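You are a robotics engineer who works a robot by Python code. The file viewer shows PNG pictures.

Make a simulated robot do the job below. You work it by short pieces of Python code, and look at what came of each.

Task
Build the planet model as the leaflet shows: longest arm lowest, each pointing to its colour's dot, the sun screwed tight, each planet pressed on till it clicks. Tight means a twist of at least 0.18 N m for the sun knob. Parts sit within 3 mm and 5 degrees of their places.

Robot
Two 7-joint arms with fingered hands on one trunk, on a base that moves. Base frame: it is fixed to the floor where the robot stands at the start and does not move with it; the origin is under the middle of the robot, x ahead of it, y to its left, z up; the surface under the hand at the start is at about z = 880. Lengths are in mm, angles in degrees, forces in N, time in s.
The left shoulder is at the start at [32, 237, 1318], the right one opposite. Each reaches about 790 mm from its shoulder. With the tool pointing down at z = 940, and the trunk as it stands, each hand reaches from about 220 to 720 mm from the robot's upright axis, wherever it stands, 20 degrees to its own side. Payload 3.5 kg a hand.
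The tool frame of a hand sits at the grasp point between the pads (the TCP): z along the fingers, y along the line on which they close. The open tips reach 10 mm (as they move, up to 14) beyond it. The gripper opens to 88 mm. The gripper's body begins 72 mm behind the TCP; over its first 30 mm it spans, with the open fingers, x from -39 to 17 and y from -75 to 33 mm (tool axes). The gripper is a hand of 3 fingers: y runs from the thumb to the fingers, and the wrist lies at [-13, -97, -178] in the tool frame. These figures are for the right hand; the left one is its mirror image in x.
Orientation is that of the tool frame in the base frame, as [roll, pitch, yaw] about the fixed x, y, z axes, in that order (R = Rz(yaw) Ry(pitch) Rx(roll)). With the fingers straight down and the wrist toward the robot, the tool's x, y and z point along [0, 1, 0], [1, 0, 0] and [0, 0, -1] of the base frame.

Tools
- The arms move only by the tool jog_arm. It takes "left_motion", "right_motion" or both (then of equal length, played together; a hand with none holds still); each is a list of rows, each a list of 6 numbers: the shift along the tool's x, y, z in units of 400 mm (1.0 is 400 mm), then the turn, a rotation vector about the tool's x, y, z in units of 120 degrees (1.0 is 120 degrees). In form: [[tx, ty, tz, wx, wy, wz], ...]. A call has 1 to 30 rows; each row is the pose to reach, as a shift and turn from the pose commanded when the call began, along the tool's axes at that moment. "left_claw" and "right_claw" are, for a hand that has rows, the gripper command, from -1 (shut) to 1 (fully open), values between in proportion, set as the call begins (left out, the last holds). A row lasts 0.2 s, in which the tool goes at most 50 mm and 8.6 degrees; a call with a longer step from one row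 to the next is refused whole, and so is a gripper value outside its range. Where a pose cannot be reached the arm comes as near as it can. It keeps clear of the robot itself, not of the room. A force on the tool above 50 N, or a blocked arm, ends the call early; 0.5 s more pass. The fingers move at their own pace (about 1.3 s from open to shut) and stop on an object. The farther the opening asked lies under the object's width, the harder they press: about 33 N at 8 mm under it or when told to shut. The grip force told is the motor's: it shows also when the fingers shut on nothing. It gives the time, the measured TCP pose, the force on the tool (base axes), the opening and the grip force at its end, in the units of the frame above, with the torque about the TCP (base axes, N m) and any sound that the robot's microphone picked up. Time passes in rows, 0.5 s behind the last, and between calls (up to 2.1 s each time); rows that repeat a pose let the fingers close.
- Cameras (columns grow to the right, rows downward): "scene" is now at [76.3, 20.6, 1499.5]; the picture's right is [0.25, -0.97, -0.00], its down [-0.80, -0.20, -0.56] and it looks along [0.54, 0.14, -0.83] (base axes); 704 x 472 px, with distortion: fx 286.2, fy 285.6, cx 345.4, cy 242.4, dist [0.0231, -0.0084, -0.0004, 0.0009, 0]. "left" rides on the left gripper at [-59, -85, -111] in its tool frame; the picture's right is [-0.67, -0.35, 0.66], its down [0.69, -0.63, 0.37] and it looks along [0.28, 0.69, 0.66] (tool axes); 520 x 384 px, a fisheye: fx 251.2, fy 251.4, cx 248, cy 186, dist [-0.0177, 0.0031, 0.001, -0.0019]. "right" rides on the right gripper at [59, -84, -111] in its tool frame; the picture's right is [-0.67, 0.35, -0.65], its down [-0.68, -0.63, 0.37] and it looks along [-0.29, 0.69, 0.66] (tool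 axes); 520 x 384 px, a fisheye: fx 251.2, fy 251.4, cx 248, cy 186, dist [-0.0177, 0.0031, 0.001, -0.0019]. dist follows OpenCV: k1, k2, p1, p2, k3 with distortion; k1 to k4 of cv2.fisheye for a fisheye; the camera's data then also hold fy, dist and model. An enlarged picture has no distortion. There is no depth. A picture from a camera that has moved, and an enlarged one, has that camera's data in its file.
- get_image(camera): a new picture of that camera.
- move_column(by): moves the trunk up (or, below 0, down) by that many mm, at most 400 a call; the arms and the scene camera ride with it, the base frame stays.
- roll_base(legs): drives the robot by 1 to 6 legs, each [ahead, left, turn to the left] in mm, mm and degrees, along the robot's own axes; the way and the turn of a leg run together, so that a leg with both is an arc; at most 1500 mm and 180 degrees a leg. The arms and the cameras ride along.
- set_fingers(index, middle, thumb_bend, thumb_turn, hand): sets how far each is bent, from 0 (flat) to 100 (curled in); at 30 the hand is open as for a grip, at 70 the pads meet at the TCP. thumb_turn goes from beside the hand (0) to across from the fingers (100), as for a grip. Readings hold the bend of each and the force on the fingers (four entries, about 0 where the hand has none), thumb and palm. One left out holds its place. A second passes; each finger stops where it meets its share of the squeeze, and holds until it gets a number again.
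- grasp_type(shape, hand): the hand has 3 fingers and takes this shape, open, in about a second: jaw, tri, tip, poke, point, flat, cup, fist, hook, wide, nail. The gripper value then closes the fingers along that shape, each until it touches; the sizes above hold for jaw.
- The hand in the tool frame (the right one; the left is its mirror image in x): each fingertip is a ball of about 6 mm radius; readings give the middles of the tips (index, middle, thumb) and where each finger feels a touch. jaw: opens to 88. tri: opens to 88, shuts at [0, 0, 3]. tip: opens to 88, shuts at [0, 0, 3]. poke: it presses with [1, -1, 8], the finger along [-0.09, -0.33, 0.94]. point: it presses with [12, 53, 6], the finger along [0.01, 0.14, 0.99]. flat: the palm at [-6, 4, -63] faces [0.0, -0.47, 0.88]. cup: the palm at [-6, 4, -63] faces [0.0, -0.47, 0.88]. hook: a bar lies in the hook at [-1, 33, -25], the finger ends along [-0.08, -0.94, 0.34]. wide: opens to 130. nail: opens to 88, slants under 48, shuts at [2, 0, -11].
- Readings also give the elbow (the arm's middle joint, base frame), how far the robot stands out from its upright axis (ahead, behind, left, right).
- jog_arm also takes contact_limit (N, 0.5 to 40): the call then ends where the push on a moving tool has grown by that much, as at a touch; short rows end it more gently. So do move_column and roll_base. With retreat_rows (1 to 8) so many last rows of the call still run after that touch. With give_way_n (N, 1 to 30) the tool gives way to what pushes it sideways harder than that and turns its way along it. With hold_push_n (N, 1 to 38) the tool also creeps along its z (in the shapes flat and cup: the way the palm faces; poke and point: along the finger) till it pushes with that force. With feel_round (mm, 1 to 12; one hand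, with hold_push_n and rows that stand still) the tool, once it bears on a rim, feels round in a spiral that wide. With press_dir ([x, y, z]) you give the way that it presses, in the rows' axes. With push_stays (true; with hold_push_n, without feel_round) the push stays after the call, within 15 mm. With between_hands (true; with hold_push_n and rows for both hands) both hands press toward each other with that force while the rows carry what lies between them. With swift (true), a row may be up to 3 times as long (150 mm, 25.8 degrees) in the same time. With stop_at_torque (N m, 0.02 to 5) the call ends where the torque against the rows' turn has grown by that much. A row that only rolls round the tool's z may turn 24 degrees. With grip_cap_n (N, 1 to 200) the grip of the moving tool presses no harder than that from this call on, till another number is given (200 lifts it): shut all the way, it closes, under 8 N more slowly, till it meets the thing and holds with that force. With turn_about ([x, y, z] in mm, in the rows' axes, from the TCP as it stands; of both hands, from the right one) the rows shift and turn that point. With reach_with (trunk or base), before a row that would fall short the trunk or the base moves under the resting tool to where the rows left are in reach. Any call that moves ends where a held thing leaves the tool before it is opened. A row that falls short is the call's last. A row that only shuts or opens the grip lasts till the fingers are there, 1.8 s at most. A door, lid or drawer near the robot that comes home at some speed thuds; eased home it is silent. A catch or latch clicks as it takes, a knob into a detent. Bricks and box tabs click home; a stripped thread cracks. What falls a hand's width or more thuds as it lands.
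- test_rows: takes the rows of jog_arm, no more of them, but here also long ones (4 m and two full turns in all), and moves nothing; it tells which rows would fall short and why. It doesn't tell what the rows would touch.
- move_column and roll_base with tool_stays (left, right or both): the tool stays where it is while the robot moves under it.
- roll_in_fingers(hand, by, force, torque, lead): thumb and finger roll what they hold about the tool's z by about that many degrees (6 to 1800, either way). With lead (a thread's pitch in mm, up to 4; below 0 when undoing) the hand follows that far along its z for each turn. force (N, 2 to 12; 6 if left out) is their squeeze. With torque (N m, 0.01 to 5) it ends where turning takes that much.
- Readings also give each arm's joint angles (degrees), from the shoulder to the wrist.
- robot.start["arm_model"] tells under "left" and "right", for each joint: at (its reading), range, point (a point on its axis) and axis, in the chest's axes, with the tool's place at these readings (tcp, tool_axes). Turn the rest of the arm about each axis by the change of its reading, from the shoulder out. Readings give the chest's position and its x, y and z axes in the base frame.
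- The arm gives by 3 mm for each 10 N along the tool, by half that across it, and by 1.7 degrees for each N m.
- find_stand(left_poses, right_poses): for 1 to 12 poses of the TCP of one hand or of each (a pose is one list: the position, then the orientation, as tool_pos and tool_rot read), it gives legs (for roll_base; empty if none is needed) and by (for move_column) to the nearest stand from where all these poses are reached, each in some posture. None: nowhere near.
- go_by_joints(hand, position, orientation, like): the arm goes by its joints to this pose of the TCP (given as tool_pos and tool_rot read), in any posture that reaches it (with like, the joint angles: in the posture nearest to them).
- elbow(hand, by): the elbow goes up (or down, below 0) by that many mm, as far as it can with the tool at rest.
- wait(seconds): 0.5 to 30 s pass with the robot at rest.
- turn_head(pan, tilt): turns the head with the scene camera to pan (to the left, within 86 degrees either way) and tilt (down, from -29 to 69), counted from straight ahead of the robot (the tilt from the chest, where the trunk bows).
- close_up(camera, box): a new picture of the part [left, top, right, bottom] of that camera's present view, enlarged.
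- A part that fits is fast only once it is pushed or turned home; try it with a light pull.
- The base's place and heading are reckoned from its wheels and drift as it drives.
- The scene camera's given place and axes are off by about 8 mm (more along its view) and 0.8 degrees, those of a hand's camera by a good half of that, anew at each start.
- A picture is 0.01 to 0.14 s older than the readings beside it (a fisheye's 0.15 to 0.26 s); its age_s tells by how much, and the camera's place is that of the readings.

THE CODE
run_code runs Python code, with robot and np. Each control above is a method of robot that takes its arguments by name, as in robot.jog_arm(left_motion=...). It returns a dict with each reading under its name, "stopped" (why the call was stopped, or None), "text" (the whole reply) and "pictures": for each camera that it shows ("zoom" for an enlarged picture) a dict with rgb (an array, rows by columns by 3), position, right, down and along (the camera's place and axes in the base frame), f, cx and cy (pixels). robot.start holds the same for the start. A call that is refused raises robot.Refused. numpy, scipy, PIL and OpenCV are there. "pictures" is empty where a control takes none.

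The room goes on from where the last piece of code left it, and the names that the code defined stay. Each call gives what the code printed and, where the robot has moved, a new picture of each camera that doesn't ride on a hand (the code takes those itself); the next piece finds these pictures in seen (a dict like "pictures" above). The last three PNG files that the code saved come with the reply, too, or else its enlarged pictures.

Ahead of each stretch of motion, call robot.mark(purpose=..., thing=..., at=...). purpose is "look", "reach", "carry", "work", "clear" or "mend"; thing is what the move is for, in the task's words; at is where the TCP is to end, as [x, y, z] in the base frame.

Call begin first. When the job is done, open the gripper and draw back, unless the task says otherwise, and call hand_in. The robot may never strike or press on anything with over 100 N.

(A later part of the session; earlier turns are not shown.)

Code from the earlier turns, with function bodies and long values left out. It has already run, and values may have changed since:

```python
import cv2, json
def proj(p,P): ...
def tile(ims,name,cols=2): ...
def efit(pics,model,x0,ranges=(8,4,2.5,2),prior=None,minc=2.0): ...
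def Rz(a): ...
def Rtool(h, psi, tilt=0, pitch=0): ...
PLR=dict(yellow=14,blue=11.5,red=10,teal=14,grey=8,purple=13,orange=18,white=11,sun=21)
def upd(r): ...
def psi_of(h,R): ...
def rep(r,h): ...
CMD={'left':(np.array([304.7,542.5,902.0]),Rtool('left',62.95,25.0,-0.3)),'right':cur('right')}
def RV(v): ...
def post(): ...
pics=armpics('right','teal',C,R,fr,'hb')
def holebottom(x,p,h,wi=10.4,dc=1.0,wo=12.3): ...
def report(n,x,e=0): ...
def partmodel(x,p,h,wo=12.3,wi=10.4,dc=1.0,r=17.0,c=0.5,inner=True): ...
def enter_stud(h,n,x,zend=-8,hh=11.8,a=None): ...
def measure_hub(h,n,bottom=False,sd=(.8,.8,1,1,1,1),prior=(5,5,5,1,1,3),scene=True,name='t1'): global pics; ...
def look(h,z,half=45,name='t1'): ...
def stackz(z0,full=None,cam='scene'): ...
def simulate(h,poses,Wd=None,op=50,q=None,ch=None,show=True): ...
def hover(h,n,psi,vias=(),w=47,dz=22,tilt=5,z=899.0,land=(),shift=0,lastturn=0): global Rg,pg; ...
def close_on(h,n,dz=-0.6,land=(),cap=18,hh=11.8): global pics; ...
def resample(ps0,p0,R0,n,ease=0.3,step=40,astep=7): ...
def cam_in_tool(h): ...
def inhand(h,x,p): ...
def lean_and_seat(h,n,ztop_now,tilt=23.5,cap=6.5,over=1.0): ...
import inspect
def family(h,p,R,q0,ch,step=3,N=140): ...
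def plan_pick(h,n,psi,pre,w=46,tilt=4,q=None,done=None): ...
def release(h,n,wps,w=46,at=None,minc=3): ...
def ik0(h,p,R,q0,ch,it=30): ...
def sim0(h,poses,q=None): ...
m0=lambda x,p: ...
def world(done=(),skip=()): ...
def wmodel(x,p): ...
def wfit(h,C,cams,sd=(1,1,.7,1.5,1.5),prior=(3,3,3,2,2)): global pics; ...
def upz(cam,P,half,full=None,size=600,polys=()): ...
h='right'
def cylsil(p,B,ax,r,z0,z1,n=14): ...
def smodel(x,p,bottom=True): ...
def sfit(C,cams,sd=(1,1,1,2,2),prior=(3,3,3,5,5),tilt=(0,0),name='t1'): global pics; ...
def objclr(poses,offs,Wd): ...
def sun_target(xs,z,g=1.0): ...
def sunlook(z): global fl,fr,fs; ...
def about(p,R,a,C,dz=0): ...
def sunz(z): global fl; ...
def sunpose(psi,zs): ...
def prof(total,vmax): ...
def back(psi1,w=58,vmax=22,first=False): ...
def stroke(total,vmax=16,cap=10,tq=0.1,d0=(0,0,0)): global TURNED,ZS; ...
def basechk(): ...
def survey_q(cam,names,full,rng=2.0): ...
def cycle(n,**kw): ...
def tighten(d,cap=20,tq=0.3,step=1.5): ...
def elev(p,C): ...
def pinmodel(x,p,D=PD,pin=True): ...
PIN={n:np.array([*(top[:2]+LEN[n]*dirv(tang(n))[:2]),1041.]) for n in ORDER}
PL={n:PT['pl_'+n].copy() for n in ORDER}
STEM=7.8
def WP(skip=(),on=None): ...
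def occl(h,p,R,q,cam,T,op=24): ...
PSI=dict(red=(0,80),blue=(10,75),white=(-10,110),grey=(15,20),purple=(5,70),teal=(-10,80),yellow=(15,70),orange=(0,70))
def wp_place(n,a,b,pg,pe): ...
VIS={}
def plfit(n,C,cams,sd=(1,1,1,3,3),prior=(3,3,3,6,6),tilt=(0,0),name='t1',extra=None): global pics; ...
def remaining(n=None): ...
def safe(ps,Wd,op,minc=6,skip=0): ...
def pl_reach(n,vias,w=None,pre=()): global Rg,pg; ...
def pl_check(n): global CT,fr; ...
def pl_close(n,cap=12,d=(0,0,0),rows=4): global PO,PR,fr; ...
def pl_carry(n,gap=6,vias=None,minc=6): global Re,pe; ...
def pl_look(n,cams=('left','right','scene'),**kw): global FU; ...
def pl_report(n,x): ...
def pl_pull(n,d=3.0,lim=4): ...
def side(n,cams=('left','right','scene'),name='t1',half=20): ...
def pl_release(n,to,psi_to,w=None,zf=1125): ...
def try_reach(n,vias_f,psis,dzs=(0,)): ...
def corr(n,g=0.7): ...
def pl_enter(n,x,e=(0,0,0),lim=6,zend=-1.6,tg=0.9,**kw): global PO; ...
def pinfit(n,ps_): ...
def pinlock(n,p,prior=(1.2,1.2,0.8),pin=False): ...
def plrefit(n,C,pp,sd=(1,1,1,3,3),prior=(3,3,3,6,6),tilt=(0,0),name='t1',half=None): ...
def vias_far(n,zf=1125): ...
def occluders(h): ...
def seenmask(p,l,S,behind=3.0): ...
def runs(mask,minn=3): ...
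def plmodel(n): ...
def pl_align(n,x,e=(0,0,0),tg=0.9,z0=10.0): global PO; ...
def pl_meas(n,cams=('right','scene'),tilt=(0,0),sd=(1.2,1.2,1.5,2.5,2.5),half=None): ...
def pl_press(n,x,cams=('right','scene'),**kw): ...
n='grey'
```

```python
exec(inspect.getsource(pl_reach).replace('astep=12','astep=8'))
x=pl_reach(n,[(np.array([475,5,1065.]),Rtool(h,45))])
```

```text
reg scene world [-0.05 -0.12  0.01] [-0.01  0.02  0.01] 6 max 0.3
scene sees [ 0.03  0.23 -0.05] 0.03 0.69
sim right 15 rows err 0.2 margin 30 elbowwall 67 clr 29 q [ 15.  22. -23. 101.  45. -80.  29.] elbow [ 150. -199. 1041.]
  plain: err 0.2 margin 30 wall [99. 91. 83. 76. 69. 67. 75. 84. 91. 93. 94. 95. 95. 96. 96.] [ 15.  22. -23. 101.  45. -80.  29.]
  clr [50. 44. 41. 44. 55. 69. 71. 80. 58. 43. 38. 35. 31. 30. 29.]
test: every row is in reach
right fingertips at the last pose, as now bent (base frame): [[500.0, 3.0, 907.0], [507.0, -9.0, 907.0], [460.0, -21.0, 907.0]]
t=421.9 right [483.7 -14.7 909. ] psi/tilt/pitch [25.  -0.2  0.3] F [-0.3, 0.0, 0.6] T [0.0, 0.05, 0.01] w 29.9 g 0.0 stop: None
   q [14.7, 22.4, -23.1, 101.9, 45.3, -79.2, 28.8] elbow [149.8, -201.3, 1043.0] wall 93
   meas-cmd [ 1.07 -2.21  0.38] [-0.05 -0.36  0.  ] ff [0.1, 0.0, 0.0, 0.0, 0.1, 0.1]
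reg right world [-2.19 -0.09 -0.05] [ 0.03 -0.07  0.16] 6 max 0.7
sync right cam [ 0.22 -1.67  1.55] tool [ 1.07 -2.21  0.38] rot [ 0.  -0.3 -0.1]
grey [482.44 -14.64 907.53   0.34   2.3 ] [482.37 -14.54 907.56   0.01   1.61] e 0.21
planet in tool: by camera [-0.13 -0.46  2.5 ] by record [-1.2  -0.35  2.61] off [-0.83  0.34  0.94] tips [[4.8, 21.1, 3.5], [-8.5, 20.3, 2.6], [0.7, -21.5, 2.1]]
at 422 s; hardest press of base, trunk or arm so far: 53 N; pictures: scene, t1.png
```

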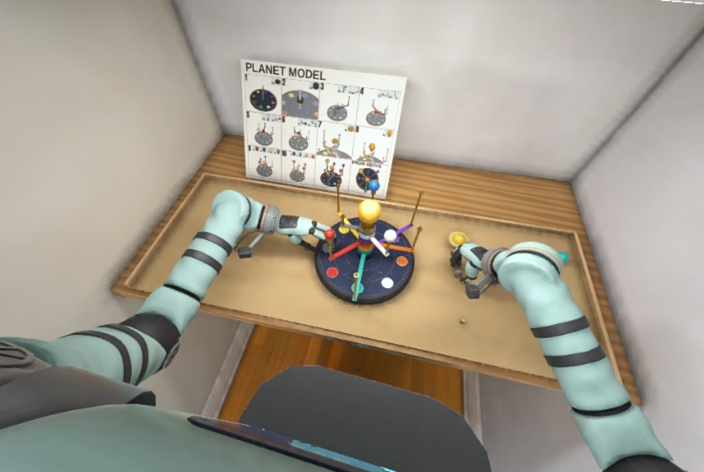

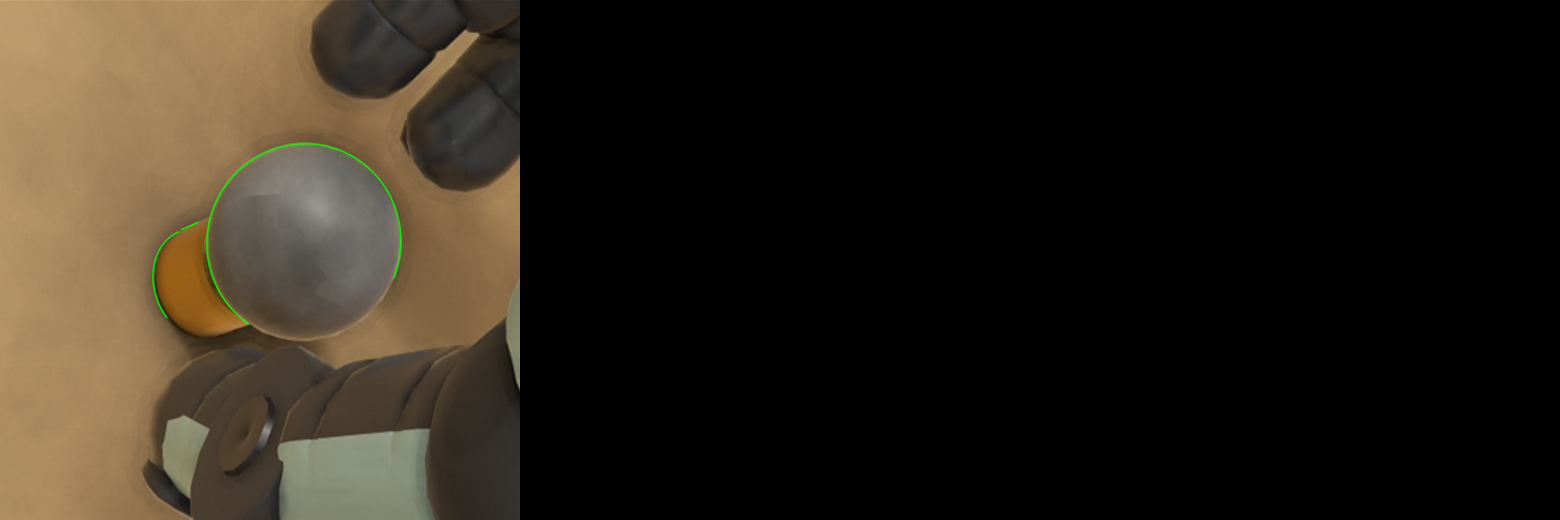

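```python
PLR['grey']=8.97;CT=np.array([-0.5,0.4,3.4])
x=pl_close(n,11,corr(n,0.8),rows=6)
```

```text
t=423.8 right [483.2 -13.8 909. ] psi/tilt/pitch [25.  -0.1  0.2] F [-0.9, -0.2, 0.7] T [0.0, 0.0, 0.02] w 10.7 g 9.0 stop: None
   q [14.6, 22.3, -23.2, 102.0, 45.0, -79.3, 28.9] elbow [148.0, -199.3, 1046.3] wall 95
   meas-cmd [ 0.35 -1.46  0.57] [-0.01 -0.04  0.06] ff [4.8, 1.9, 0.0, 0.1, 7.8, 0.0]
[[6.0, 9.2, 3.1], [-9.8, 9.9, 2.5], [0.2, -14.2, 2.2]] [[3.4, 5.8, 2.7], [-7.1, 6.3, 2.2], [-0.1, -10.2, 3.4]]
reg right world [-2.25  0.08 -0.52] [-0.07 -0.03  0.28] 5 max 1.6
sync right cam [-1.62 -0.53 -0.96] tool [ 0.35 -1.46  0.57] rot [ 0.03 -0.04 -0.05]
grey [482.14 -15.9  906.92   4.13  -4.98] [481.28 -15.84 907.9    4.37  -5.41] e 0.23
moved [-1.91 -0.96  1.28] in tool [-2.24 -2.37  0.39] [-2.64 -1.14 -0.43]
at 424 s; hardest press of base, trunk or arm so far: 53 N; pictures: scene, t1.png
```

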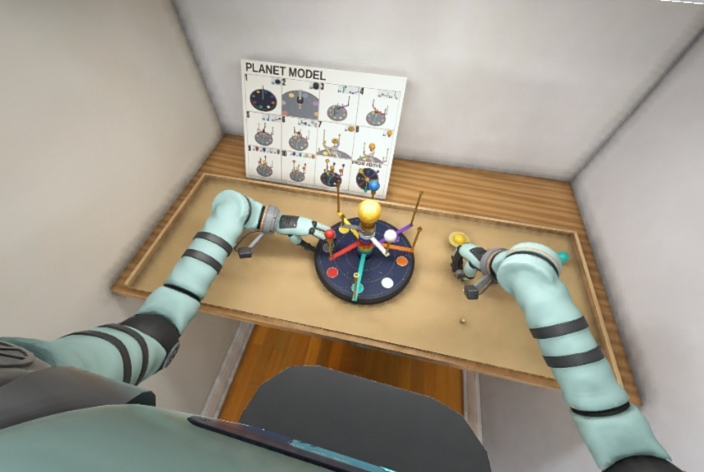

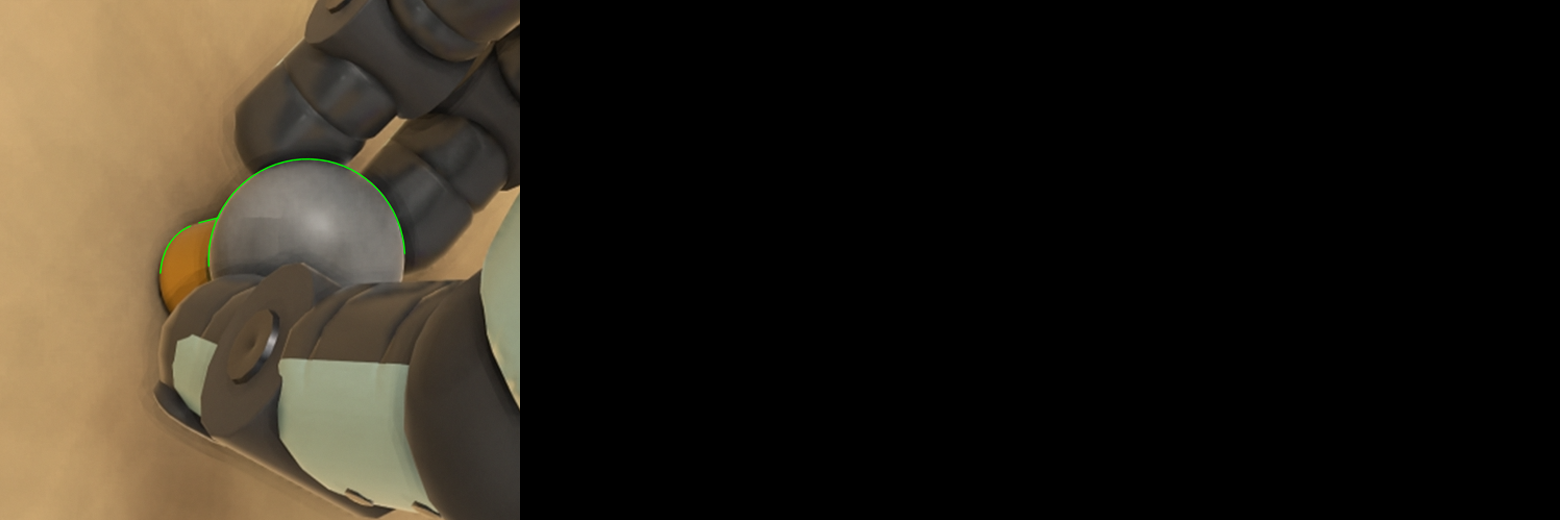

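```python
PO=np.array([-2.6,-1.0,2.6])
def v_grey(pc,pe):
    Rc=CMD[h][1];return [(pc+[0,0,80],Rc),(np.array([480,40,1095.]),Rc),(np.array([474,170,1138.]),Rz(-3)@Rc),(np.array([pe[0],pe[1]+8,1138.]),Rz(-5)@Rc)]
r=pl_carry(n,gap=5,vias=v_grey);x=pl_meas(n,cams=('left','right'),tilt=(3,-4),sd=(1.5,1.5,2,4,4))
```

```text
held [55. 55. 58. 64. 78. 93. 78. 67. 55. 44. 57. 41. 28. 32. 46. 37. 24.  7.  4.]
sim right 19 rows err 0.3 margin 16 elbowwall 90 clr 15 q [  53.   -2.  -45.   90.   51. -114.   83.] elbow [ 293.  -31. 1135.]
  plain: err 0.3 margin 16 wall [ 94.  93.  92.  91.  90.  96. 106. 118. 137. 163. 192. 220. 245. 266. 283. 279. 270. 263. 262.] [  52.   -4.  -43.   90.   49. -115.   81.]
  clr [37. 40. 46. 55. 72. 77. 66. 57. 51. 49. 56. 40. 35. 40. 51. 41. 28. 18. 15.]
test: every row is in reach
right fingertips at the last pose, as now bent (base frame): [[479.0, 270.0, 1070.0], [485.0, 257.0, 1070.0], [460.0, 257.0, 1070.0]]
t=427.9 right [ 474.3  261.9 1072.8] psi/tilt/pitch [20.2 -0.3  0.1] F [0.0, 1.0, -0.9] T [-0.02, 0.01, -0.01] w 10.6 g 11.6 stop: None
   q [66.5, 8.7, -60.5, 91.0, 63.4, -105.4, 95.9] elbow [338.1, -63.5, 1197.6] wall 223
   meas-cmd [ 1.69  2.07 -1.02] [-0.25  0.01  0.2 ] ff [8.0, 6.4, 0.1, 0.0, 9.1, 0.0]
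reg left world [-1.92 -1.13  0.31] [ 0.02  0.   -0.03] 5 max 0.7
reg right world [-0.49  1.03  2.55] [-0.16 -0.22  0.17] 5 max 1.5
sync right cam [-0.08  1.68  2.04] tool [ 1.69  2.07 -1.02] rot [-0.2   0.13  0.08]
grey [ 474.47  257.28 1075.31    5.4    -5.83] [ 474.29  256.76 1075.24    7.78   -5.81] e 0.29
centre [ 1.72 -0.29 33.78] bottom [ 3.41  1.98 17.25] tilt [ 7.78 -5.81] in tool [-3.91  0.13 -1.21]
pinlock left [-1.31 -0.59  0.47] e 0.31
pinlock right [-0.45 -0.33 -0.23] e 0.23
grey [ 475.59  257.42 1074.85    6.94   -7.15] [ 475.68  257.34 1074.82    7.14   -6.07] e 0.40
centre [ 3.11  0.29 33.37] bottom [ 4.88  2.38 16.82] tilt [ 7.14 -6.07] in tool [-3.84  1.64 -0.79]
at 428 s; hardest press of base, trunk or arm so far: 53 N; pictures: scene, t1.png
```

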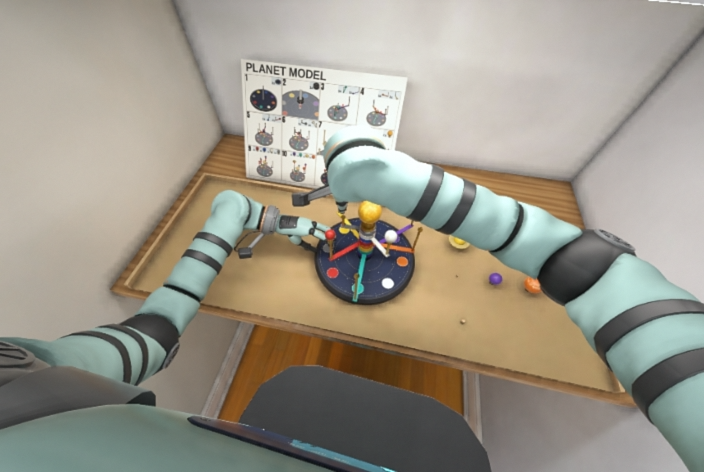

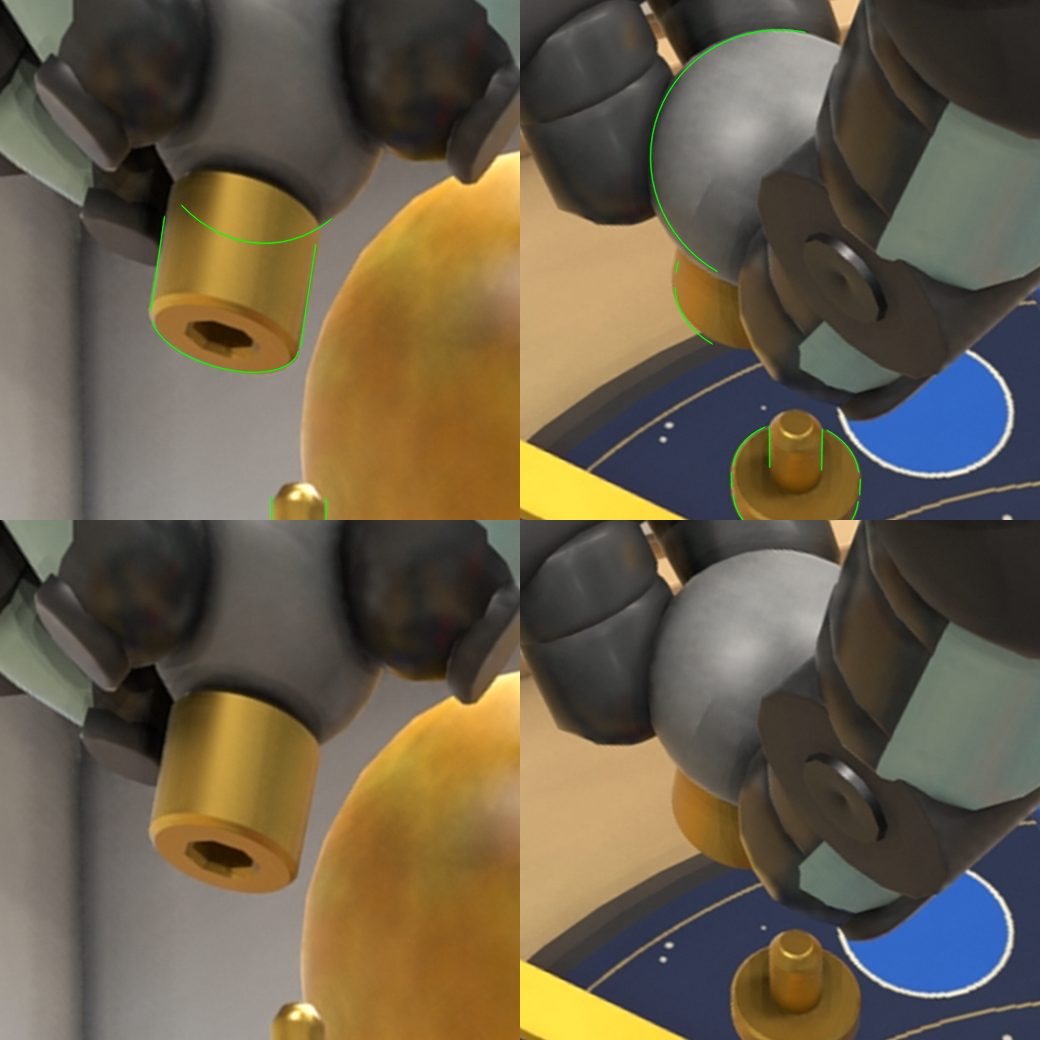

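```python
r=pl_align(n,x,e=(0.3,0.6,0.5),tg=0.9,z0=10.5);x=pl_meas(n,cams=('left','right'),sd=(1.5,1.5,2,2,2))
```

```text
t=428.9 right [ 471.2  260.2 1067.5] psi/tilt/pitch [19.84 -4.34 -7.38] F [-0.2, 0.7, -0.7] T [0.01, -0.04, -0.01] w 10.6 g 10.7 stop: None
   q [69.5, 5.3, -59.8, 83.7, 72.0, -111.1, 94.5] elbow [340.9, -41.6, 1210.5] wall 245
   meas-cmd [ 1.4  -0.24 -0.76] [-0.09  0.16  0.08] ff [7.8, 6.4, 0.0, 0.0, 9.1, 0.0]
reg left world [-2.02 -1.13  0.29] [ 0.03 -0.01 -0.02] 5 max 0.7
reg right world [0.44 1.83 1.07] [0.25 0.15 0.4 ] 2 max 0.8
sync right cam [1.14 2.9  0.29] tool [ 1.4  -0.24 -0.76] rot [ 0.1  -0.03  0.03]
grey [ 473.88  259.15 1068.41   -2.62    8.4 ] [ 473.8   259.35 1068.4    -3.57    7.56] e 0.28
centre [ 1.23  2.3  26.95] bottom [-0.97  1.26 10.36] tilt [-3.57  7.56] in tool [-2.71  2.84 -0.36]
pinlock left [-1.31 -0.69  0.2 ] e 0.16
pinlock right [0.69 1.09 0.09] e 0.62
grey [ 473.44  258.08 1067.77    0.07   -0.52] [ 473.51  257.96 1067.86    0.84    0.62] e 0.37
centre [ 0.94  0.92 26.4 ] bottom [0.76 1.17 9.64] tilt [0.84 0.62] in tool [-3.86  2.17  0.37]
at 429 s; hardest press of base, trunk or arm so far: 53 N; pictures: scene, t1.png
```

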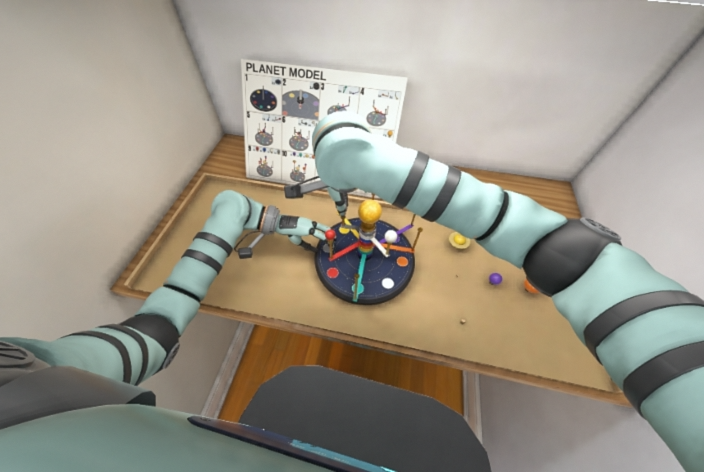

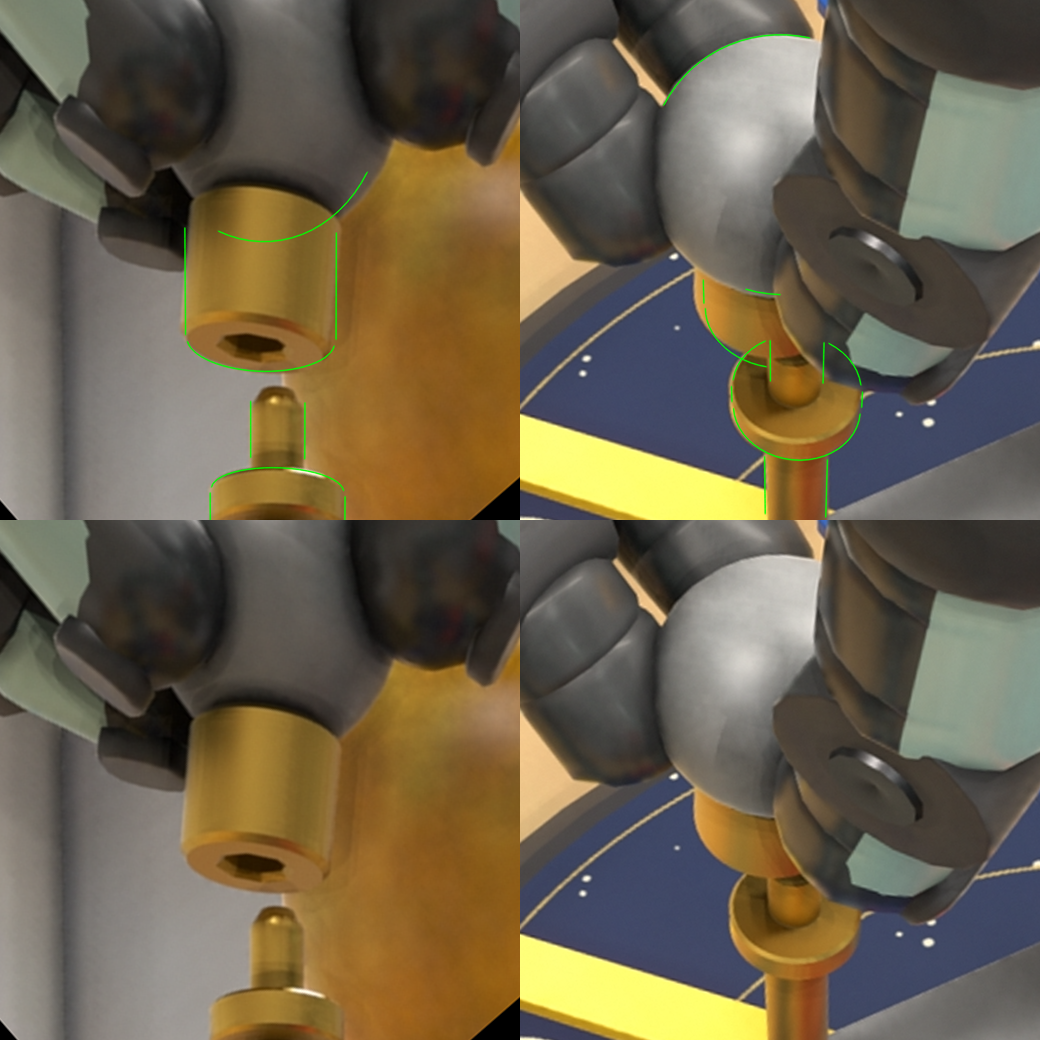

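```python
C0=PIN[n]+[0.85,1.8,9.7]+RV([3.4,-2,0])[:,2]*(PLR[n]+STEM)
VIS.clear();m=plmodel(n)
for p in pics: m([*C0,3.4,-2],p)
x,e=efit(pics,m,[*C0,3.4,-2],ranges=(3,2),prior=(1,1,1,2,2));pl_report(n,x);print(e)
def upshow(n,x,pp,half=19,name='t1'):
    m=plmodel(n);r=PLR[n];ims=[]
    for p in pp:
        T=x[:3]-[0,0,r+4];uv=proj(p,np.array([T,T+[0,0,10],T+np.array(p['right'])]));d=uv[1]-uv[0];a=np.degrees(np.arctan2(d[0],-d[1]));sc=260/(half*np.linalg.norm(uv[2]-uv[0]))
        M=cv2.getRotationMatrix2D(tuple(map(float,uv[0])),float(a),float(sc));M[:,2]+=260-uv[0];im=cv2.warpAffine(p['rgb'],M,(520,520),flags=cv2.INTER_CUBIC)
        for l in m(x,p)+pinmodel(PIN[n],p):
            u=proj(p,l)@M[:,:2].T+M[:,2];cv2.polylines(im,[np.round(u*16).astype(np.int32)],False,(0,255,0),1,cv2.LINE_AA,4)
        ims.append(im)
    tile(ims,name,len(pp))
upshow(n,x,pics)
```

```text
centre [ 0.4   0.75 26.29] bottom [0.73 1.61 9.55] tilt [ 2.94 -1.14] in tool [-3.82  1.62  0.54]
0.311334413722973
at 429 s; hardest press of base, trunk or arm so far: 53 N; pictures: t1.png
```

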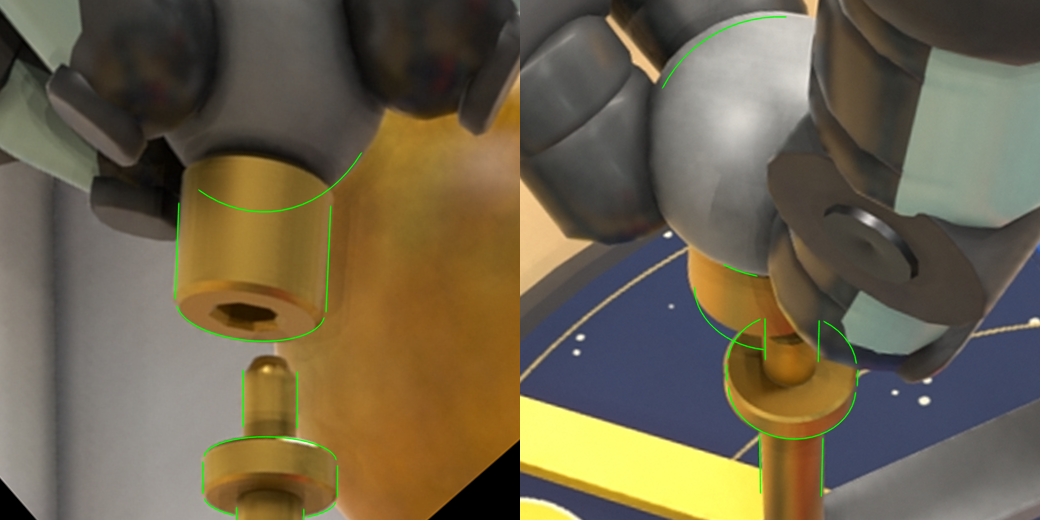

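```python
x[1]-=0.15
ok=pl_press(n,x,cams=('left','right'),zend=-2.0);print(ok)
```

```text
clr 3.1
t=431.1 right [ 469.1  260.5 1057.6] psi/tilt/pitch [19.85 -5.45 -7.86] F [0.5, -1.9, 5.9] T [-0.02, 0.03, 0.0] w 10.5 g 11.4 stop: None
   q [69.2, 4.3, -60.9, 82.0, 71.2, -110.7, 94.0] elbow [336.6, -37.8, 1210.5] wall 249
    ['heard: snap']
   meas-cmd [-0.52  0.64  0.98] [ 0.14 -0.32  0.23] ff [5.2, 6.6, 0.0, 0.0, 10.4, 0.1]
now at -1.9999999999999538
t=432.6 right [ 470.5  260.5 1059.4] psi/tilt/pitch [19.84 -5.35 -8.16] F [-0.1, -1.0, -2.7] T [-0.02, 0.02, 0.01] w 9.3 g 11.2 stop: None
   q [69.4, 4.6, -60.5, 82.2, 71.9, -111.2, 94.0] elbow [337.5, -38.4, 1210.0] wall 248
   meas-cmd [ 0.88  0.64 -1.72] [ 0.13 -0.    0.2 ] ff [5.5, 5.5, 0.0, 0.0, 8.4, 0.1]
['left_mean force: [0.03, -0.01, -0.42]', 'right_mean force: [0.05, -0.65, -2.88]']
True
at 433 s; hardest press of base, trunk or arm so far: 53 N; pictures: scene, t1.png
```

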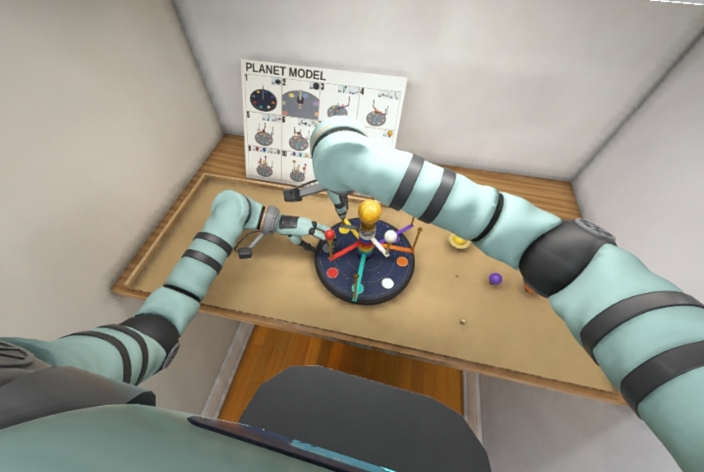

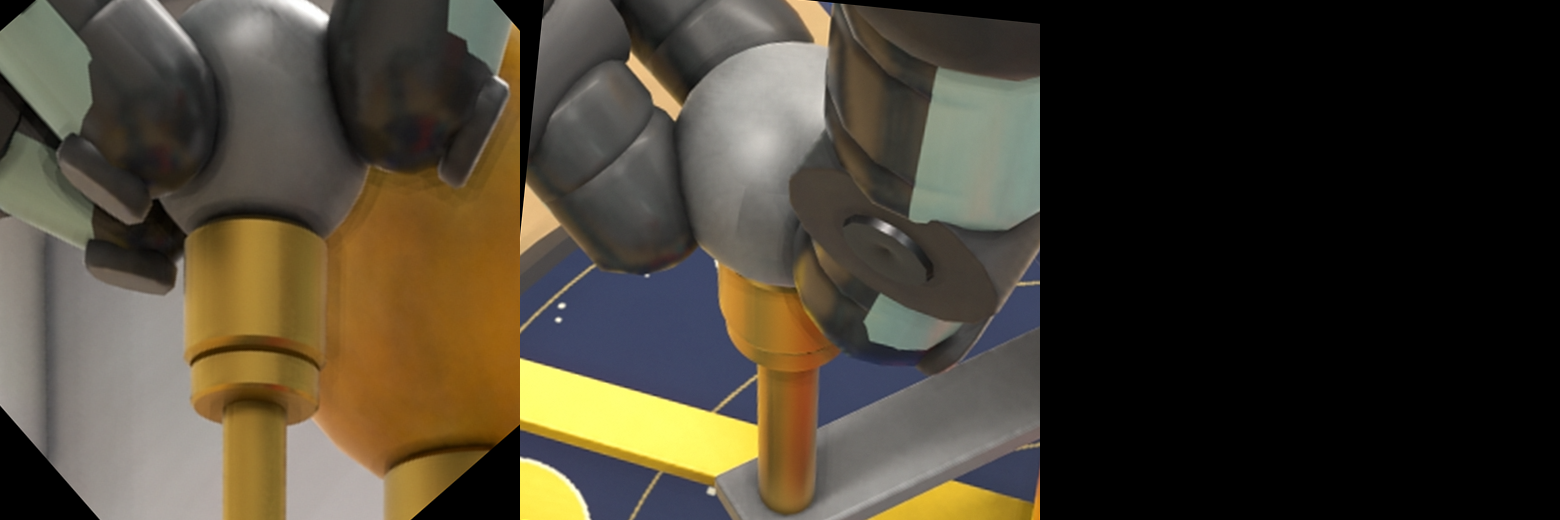

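```python
POF=np.array([-2.3,-1.5,2.7])
r=pl_release('grey',[478,165,1135],20,zf=1132,w=27)
n='purple'
try_reach(n,lambda a:[(np.array([485,10,1100.]),Rtool(h,a+8))],(5,-15),(0,-70,-100))
```

```text
sim right 7 rows err 0.0 margin 27 elbowwall 142 clr 2 q [  64.   24.  -51.  107.   77. -116.   96.] elbow [ 342. -144. 1211.]
  plain: err 0.0 margin 27 wall [250. 251. 252. 238. 198. 164. 142.] [  64.   24.  -51.  107.   77. -116.   96.]
  clr [ 2.  7. 30. 41. 32. 33. 40.]
test: every row is in reach
right fingertips at the last pose, as now bent (base frame): [[483.0, 172.0, 1133.0], [491.0, 159.0, 1133.0], [466.0, 161.0, 1134.0]]
t=435.3 right [ 477.6  165.2 1132. ] psi/tilt/pitch [20.3 -0.4  0.3] F [-0.1, -0.1, -0.1] T [-0.01, -0.01, -0.02] w 28.8 g 0.1 stop: None
   q [64.4, 24.0, -51.3, 108.3, 76.8, -115.6, 96.4] elbow [340.3, -144.4, 1213.0] wall 142
   meas-cmd [-0.4  0.2 -3. ] [-0.27 -0.42  0.3 ] ff [0.0, 0.1, 0.0, 0.0, 0.0, 0.0]
0 5 wall -23 margin 24 clr 46
0 -15 wall -14 margin 24 clr 41
swivel -70 q [  52.   10.  -36.  108.   70. -132.   88.] elbow [ 307.  -96. 1141.] wall 192 margin 32
-70 5 wall 35 margin 25 clr 46
-70 -15 wall 31 margin 20 clr 41
swivel -100 q [  46.   -1.  -28.  107.   62. -138.   80.] elbow [ 278.  -54. 1112.] wall 235 margin 22
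-100 5 wall 71 margin 24 clr 46
-100 -15 wall 60 margin 16 clr 41
at 435 s; hardest press of base, trunk or arm so far: 53 N; pictures: scene
```

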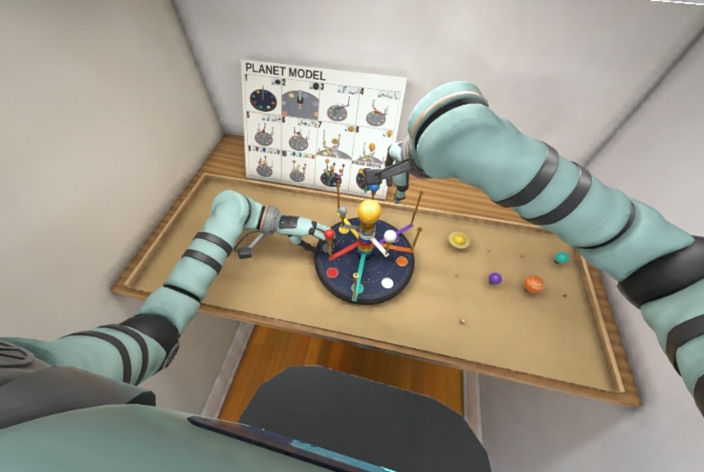

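```python
robot.mark(purpose='reach',thing='purple planet',at=[float(v) for v in PL[n].round()])
r=upd(robot.elbow(hand='right',by=-115));rep(r,h)
PSI['purple']=(15,70)
x=pl_reach(n,[(np.array([485,10,1100.]),Rtool(h,18))])
```

```text
t=436.5 right [ 477.   166.9 1133.8] psi/tilt/pitch [20.4 -0.1  0. ] F [0.8, 0.4, -0.2] T [-0.01, 0.0, 0.02] w 28.8 g 0.0 stop: None
   q [42.1, -8.7, -21.5, 106.8, 54.4, -139.8, 71.2] elbow [256.3, -18.4, 1100.1] wall 272
reg scene world [ 0.03 -0.21 -0.05] [-0.01  0.04  0.01] 6 max 0.3
scene sees [0. 0. 0.] 9.00 0.04
sim right 16 rows err 0.2 margin 16 elbowwall 98 clr 46 q [ 10.  19.  -9. 103.  45. -83.  25.] elbow [ 124. -193. 1033.]
  plain: err 0.2 margin 16 wall [261. 248. 231. 211. 188. 163. 142. 125. 112. 104. 105. 106. 106. 107. 107. 107.] [ 10.  18.  -8. 103.  44. -84.  24.]
  clr [ 46.  58.  61.  60.  75.  92. 110. 107.  92.  74.  60.  55.  53.  53.  51.  51.]
test: every row is in reach
right fingertips at the last pose, as now bent (base frame): [[504.0, -82.0, 911.0], [509.0, -96.0, 911.0], [468.0, -97.0, 912.0]]
t=440.1 right [489.  -91.2 911.9] psi/tilt/pitch [15.  -0.  -0.1] F [-0.5, 0.2, 0.3] T [-0.01, -0.02, -0.02] w 38.9 g 0.1 stop: None
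   q [10.7, 26.1, -14.8, 103.1, 46.2, -79.7, 30.8] elbow [125.7, -222.8, 1047.5] wall 73
   meas-cmd [ 1.69 -0.93 -1.71] [-0.03  0.1  -0.  ] ff [0.0, 0.0, 0.0, 0.1, 0.0, 0.0]
reg right world [-1.64 -1.01 -0.19] [-0.25  0.02  0.06] 2 max 0.9
sync right cam [-0.9  -0.36 -3.25] tool [ 1.69 -0.93 -1.71] rot [-0.02  0.1  -0.16]
purple [486.64 -92.94 911.06  -0.37   2.22] [486.62 -92.91 911.12   0.2    1.78] e 0.26
planet in tool: by camera [-2.04 -0.21 -0.77] by record [-1.9  -1.55  1.17] off [ 0.17 -0.03  0.21] tips [[6.0, 24.6, 3.4], [-9.4, 25.1, 3.0], [0.1, -26.4, 2.5]]
at 440 s; hardest press of base, trunk or arm so far: 53 N; pictures: scene, t1.png
```

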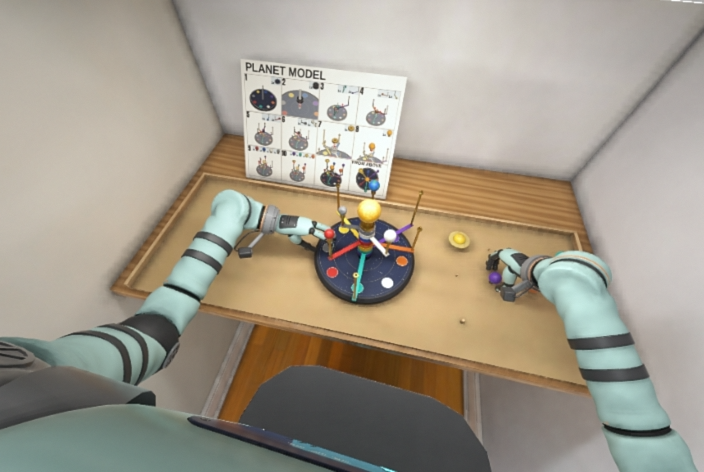

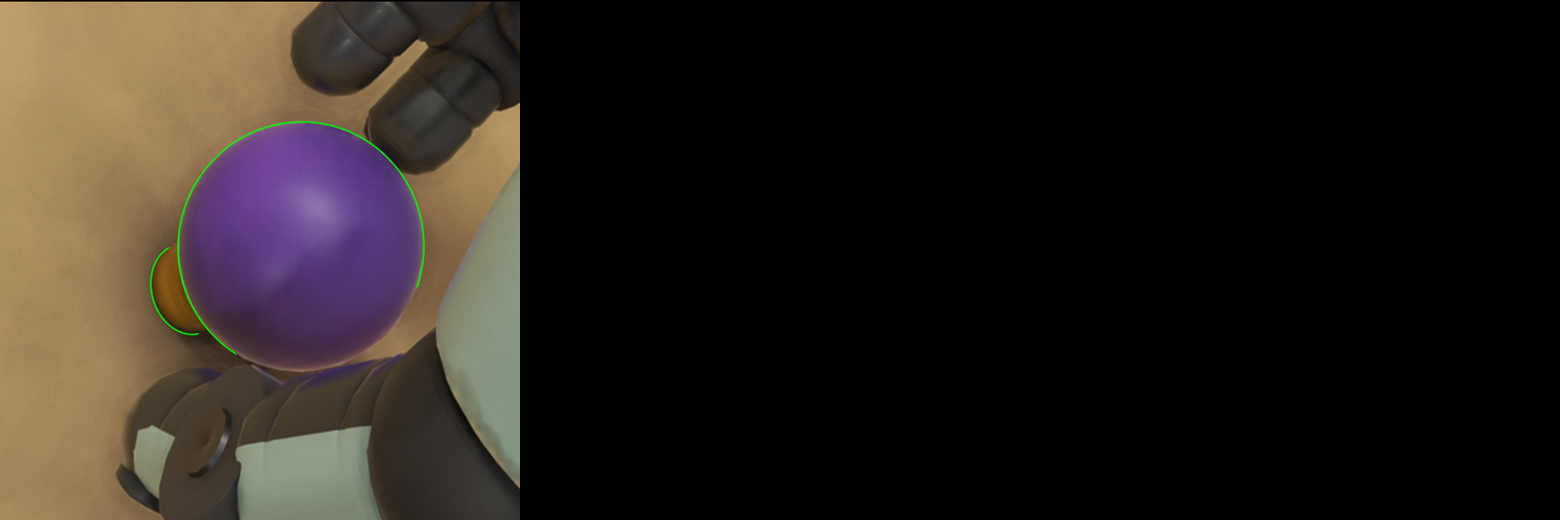

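```python
def corr(n,g=0.85):
    pc,Rc=CMD[h];c=0.7*CT+0.3*Rc.T@(PL[n]-pc);return Rc@(c-POF)*g
x=pl_close(n,12,corr(n),rows=6)
```

```text
t=442.4 right [486.6 -89.9 915.7] psi/tilt/pitch [15.  -0.1 -0.1] F [-0.3, -0.8, 1.9] T [-0.05, 0.01, 0.03] w 19.6 g 9.0 stop: None
   q [10.9, 26.0, -14.8, 103.5, 46.3, -80.5, 31.3] elbow [130.4, -228.2, 1045.3] wall 67
   meas-cmd [-1.54  0.3   1.17] [-0.11  0.01  0.1 ] ff [3.2, 3.0, 0.0, 0.1, 7.8, 0.1]
[[4.4, 13.9, 3.5], [-8.6, 15.6, 3.1], [0.0, -17.8, 2.6]] [[3.8, 10.1, 4.5], [-6.2, 12.0, 4.4], [-0.7, -13.0, 3.9]]
reg right world [-1.33 -0.04 -0.93] [-0.16 -0.09  0.12] 2 max 0.8
sync right cam [-2.08  0.46 -0.48] tool [-1.54  0.3   1.17] rot [-0.02  0.03 -0.03]
purple [488.33 -92.93 910.25  -0.25   5.77] [487.98 -92.84 910.64  -0.07   5.  ] e 0.23
moved [ 1.53  0.04 -0.27] in tool [-2.94  0.02  4.03] [-3.5   1.19  3.33]
at 442 s; hardest press of base, trunk or arm so far: 53 N; pictures: scene, t1.png
```

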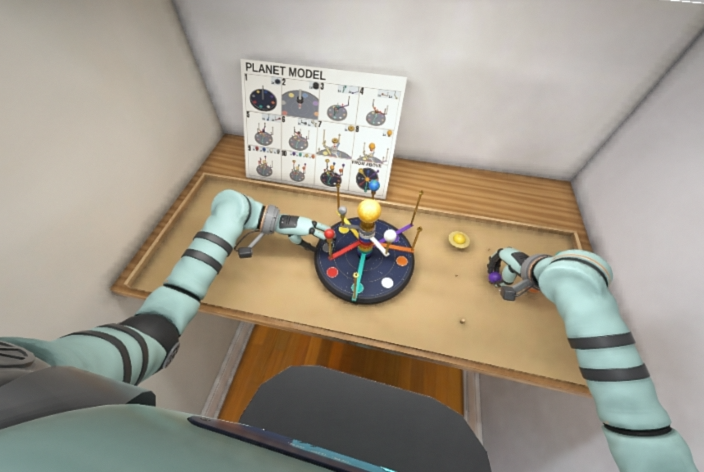

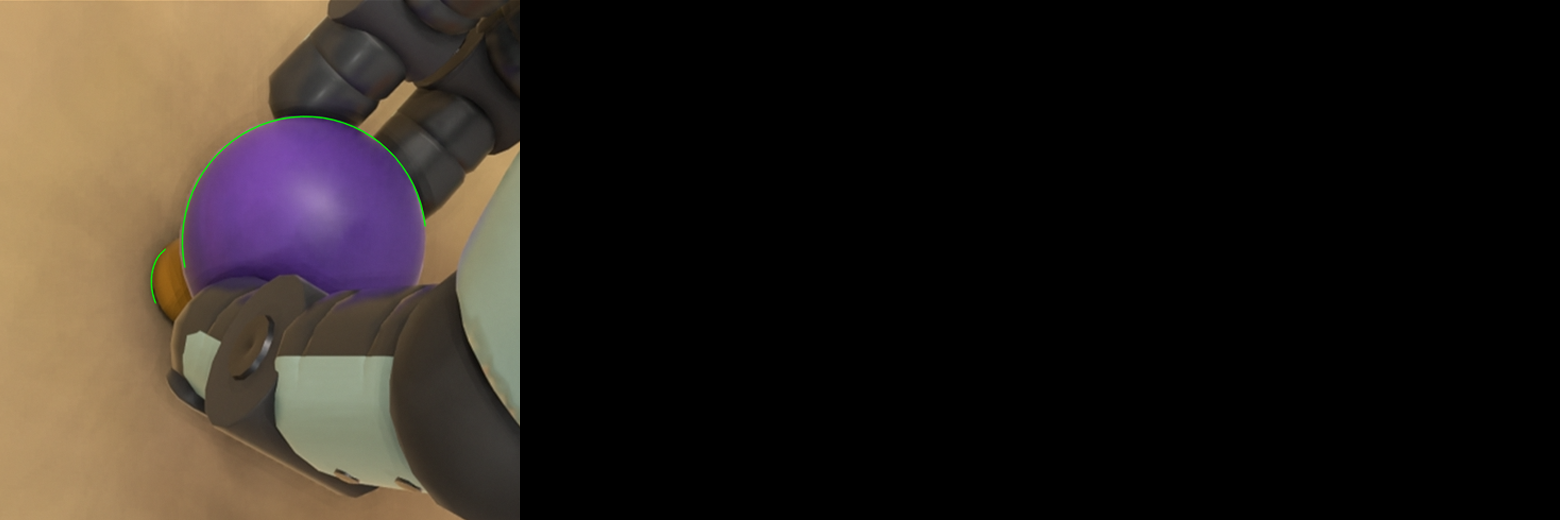

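```python
PO=np.array([-2.8,-0.5,5.5])
def v_near(n,zf=1105):
    def f(pc,pe):
        Rc=CMD[h][1];D=PSI[n][1]-psi_of(h,Rc)[0];u=(pc-pe)[:2];L=np.linalg.norm(u);u/=L
        return [(pc+[0,0,72],Rc),(np.array([*(pe[:2]+u*min(95,L*0.6)),1075.]),Rz(0.55*D)@Rc),(np.array([*(pe[:2]+u*15),zf]),Rz(0.95*D)@Rc)]
    return f
r=pl_carry(n,gap=5,vias=v_near(n,1112));x=pl_meas(n,sd=(1.5,1.5,2,4,4))
```

```text
held [ 46.  46.  48.  57.  76.  91.  95. 100.  80.  60.  44.  36.  23.   7.   4.]
sim right 15 rows err 0.0 margin 33 elbowwall 63 clr 24 q [  55.   13.  -20.   72.   87. -101.   -2.] elbow [ 320. -118. 1162.]
  plain: err 0.0 margin 33 wall [ 70.  69.  67.  64.  63.  67.  74.  85.  99. 114. 131. 147. 160. 169. 169.] [  55.   13.  -20.   72.   87. -101.   -2.]
  clr [52. 53. 55. 63. 83. 91. 98. 89. 68. 50. 42. 44. 37. 26. 24.]
test: every row is in reach
right fingertips at the last pose, as now bent (base frame): [[577.0, 126.0, 1079.0], [590.0, 123.0, 1079.0], [571.0, 96.0, 1080.0]]
t=446.4 right [ 576.7  111.8 1082.7] psi/tilt/pitch [70.1 -0.3 -0.1] F [-0.1, 0.4, 0.5] T [-0.01, 0.0, 0.0] w 21.1 g 8.4 stop: None
   q [54.3, 14.4, -21.0, 73.4, 87.5, -101.5, -0.7] elbow [322.8, -124.6, 1158.7] wall 163
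   meas-cmd [1.44 0.05 1.3 ] [-0.12 -0.27  0.1 ] ff [3.9, 3.2, 0.0, 0.0, 6.4, 0.0]
reg right world [-1.14 -0.36 -1.74] [-0.02 -0.04  0.14] 7 max 1.4
reg scene world [-0.04 -0.09  0.02] [-0.    0.01  0.01] 6 max 0.2
sync right cam [-1.04  0.25 -0.54] tool [1.44 0.05 1.3 ] rot [-0.1  -0.13  0.07]
purple [ 576.72  111.14 1077.62   -1.06    2.09] [ 576.78  111.18 1077.63   -1.26    2.77] e 0.29
centre [-0.94  0.87 35.93] bottom [-1.96  0.4  14.76] tilt [-1.26  2.77] in tool [-1.61 -0.06  3.85]
pinlock right [-0.81  0.22 -0.37] e 0.26
purple [ 578.29  111.39 1076.5    -3.07    3.1 ] [ 577.82  111.11 1076.79   -1.55    3.53] e 0.33
centre [ 0.1   0.8  35.09] bottom [-1.21  0.23 13.94] tilt [-1.55  3.53] in tool [-2.61  0.23  4.7 ]
at 446 s; hardest press of base, trunk or arm so far: 53 N; pictures: scene, t1.png
```

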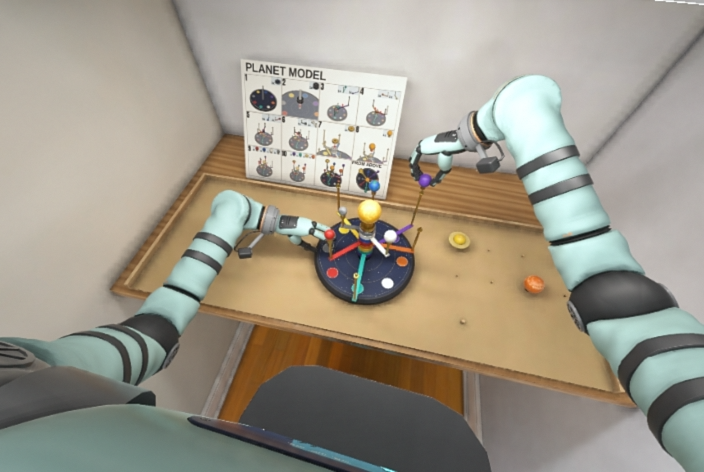

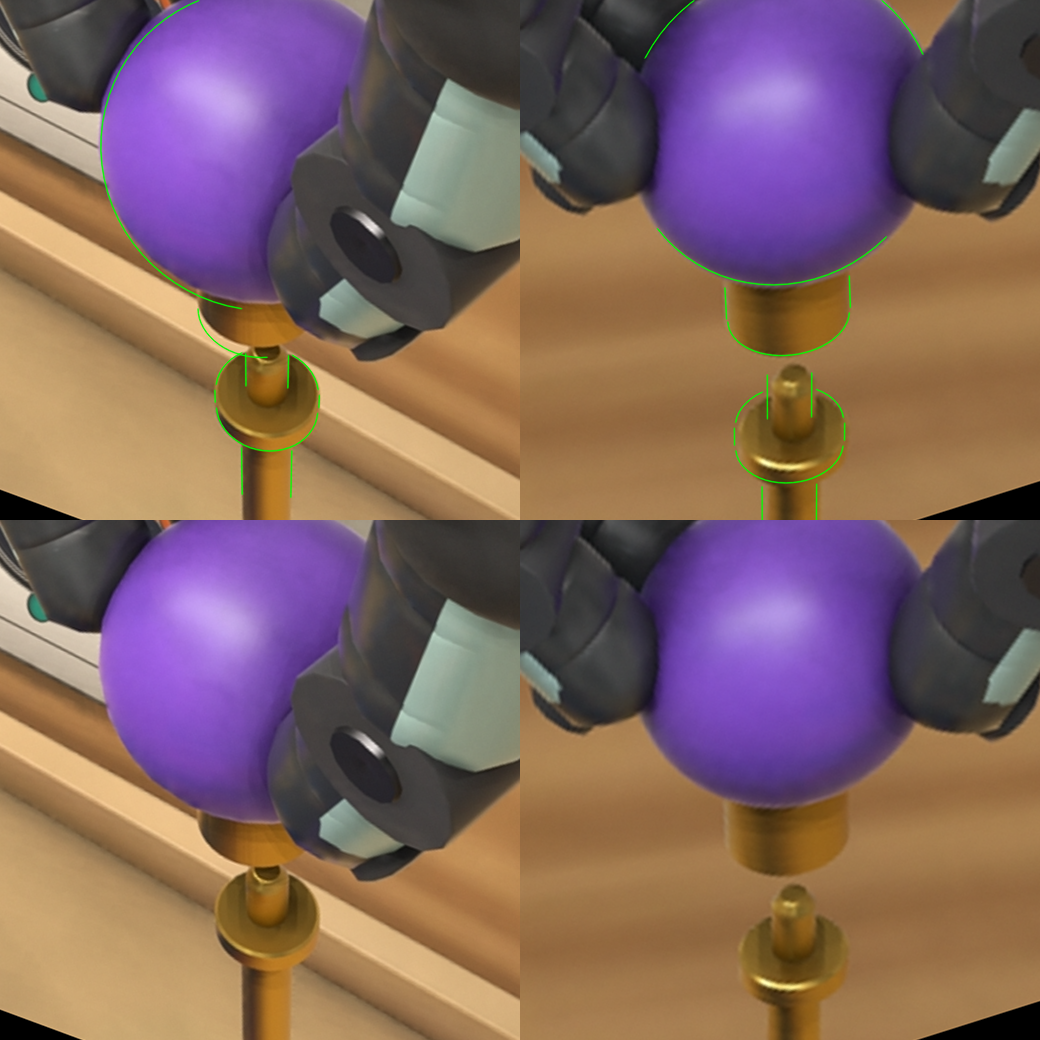

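```python
PIN[n][1]-=0.25;x[0]+=0.3;x[4]=2.5
r=pl_align(n,x,tg=0.8,z0=10.2);x=pl_meas(n,sd=(1,1,1.2,2,2))
```

```text
t=447.2 right [ 575.4  111.1 1079.6] psi/tilt/pitch [70.14 -1.4   1.7 ] F [0.0, -0.3, 1.1] T [0.01, -0.01, 0.01] w 19.9 g 8.7 stop: None
   q [52.6, 14.5, -20.5, 75.2, 86.0, -99.4, -2.6] elbow [315.9, -122.1, 1157.2] wall 165
   meas-cmd [0.49 0.35 1.89] [-0.01  0.12  0.1 ] ff [3.7, 3.2, 0.1, 0.0, 6.4, 0.1]
reg right world [-1.12  0.28 -0.87] [-0.17 -0.53  0.18] 5 max 1.9
reg scene world [-0.05 -0.13  0.01] [-0.01  0.02  0.01] 6 max 0.2
sync right cam [-0.36  0.25  0.79] tool [0.49 0.35 1.89] rot [-0.13  0.35  0.07]
purple [ 577.24  110.07 1074.83    0.89    0.19] [ 577.26  110.07 1074.85    1.39    0.31] e 0.26
centre [-0.46  0.01 33.15] bottom [-0.57  0.52 11.96] tilt [1.39 0.31] in tool [-2.39 -0.02  3.31]
pinlock right [-0.65  0.28 -0.27] e 0.19
purple [ 578.3   110.11 1074.18    0.58    0.57] [ 578.32  110.14 1074.14    0.94    1.18] e 0.32
centre [ 0.6   0.08 32.44] bottom [ 0.17  0.42 11.25] tilt [0.94 1.18] in tool [-3.34  0.38  4.05]
at 447 s; hardest press of base, trunk or arm so far: 53 N; pictures: scene, t1.png
```

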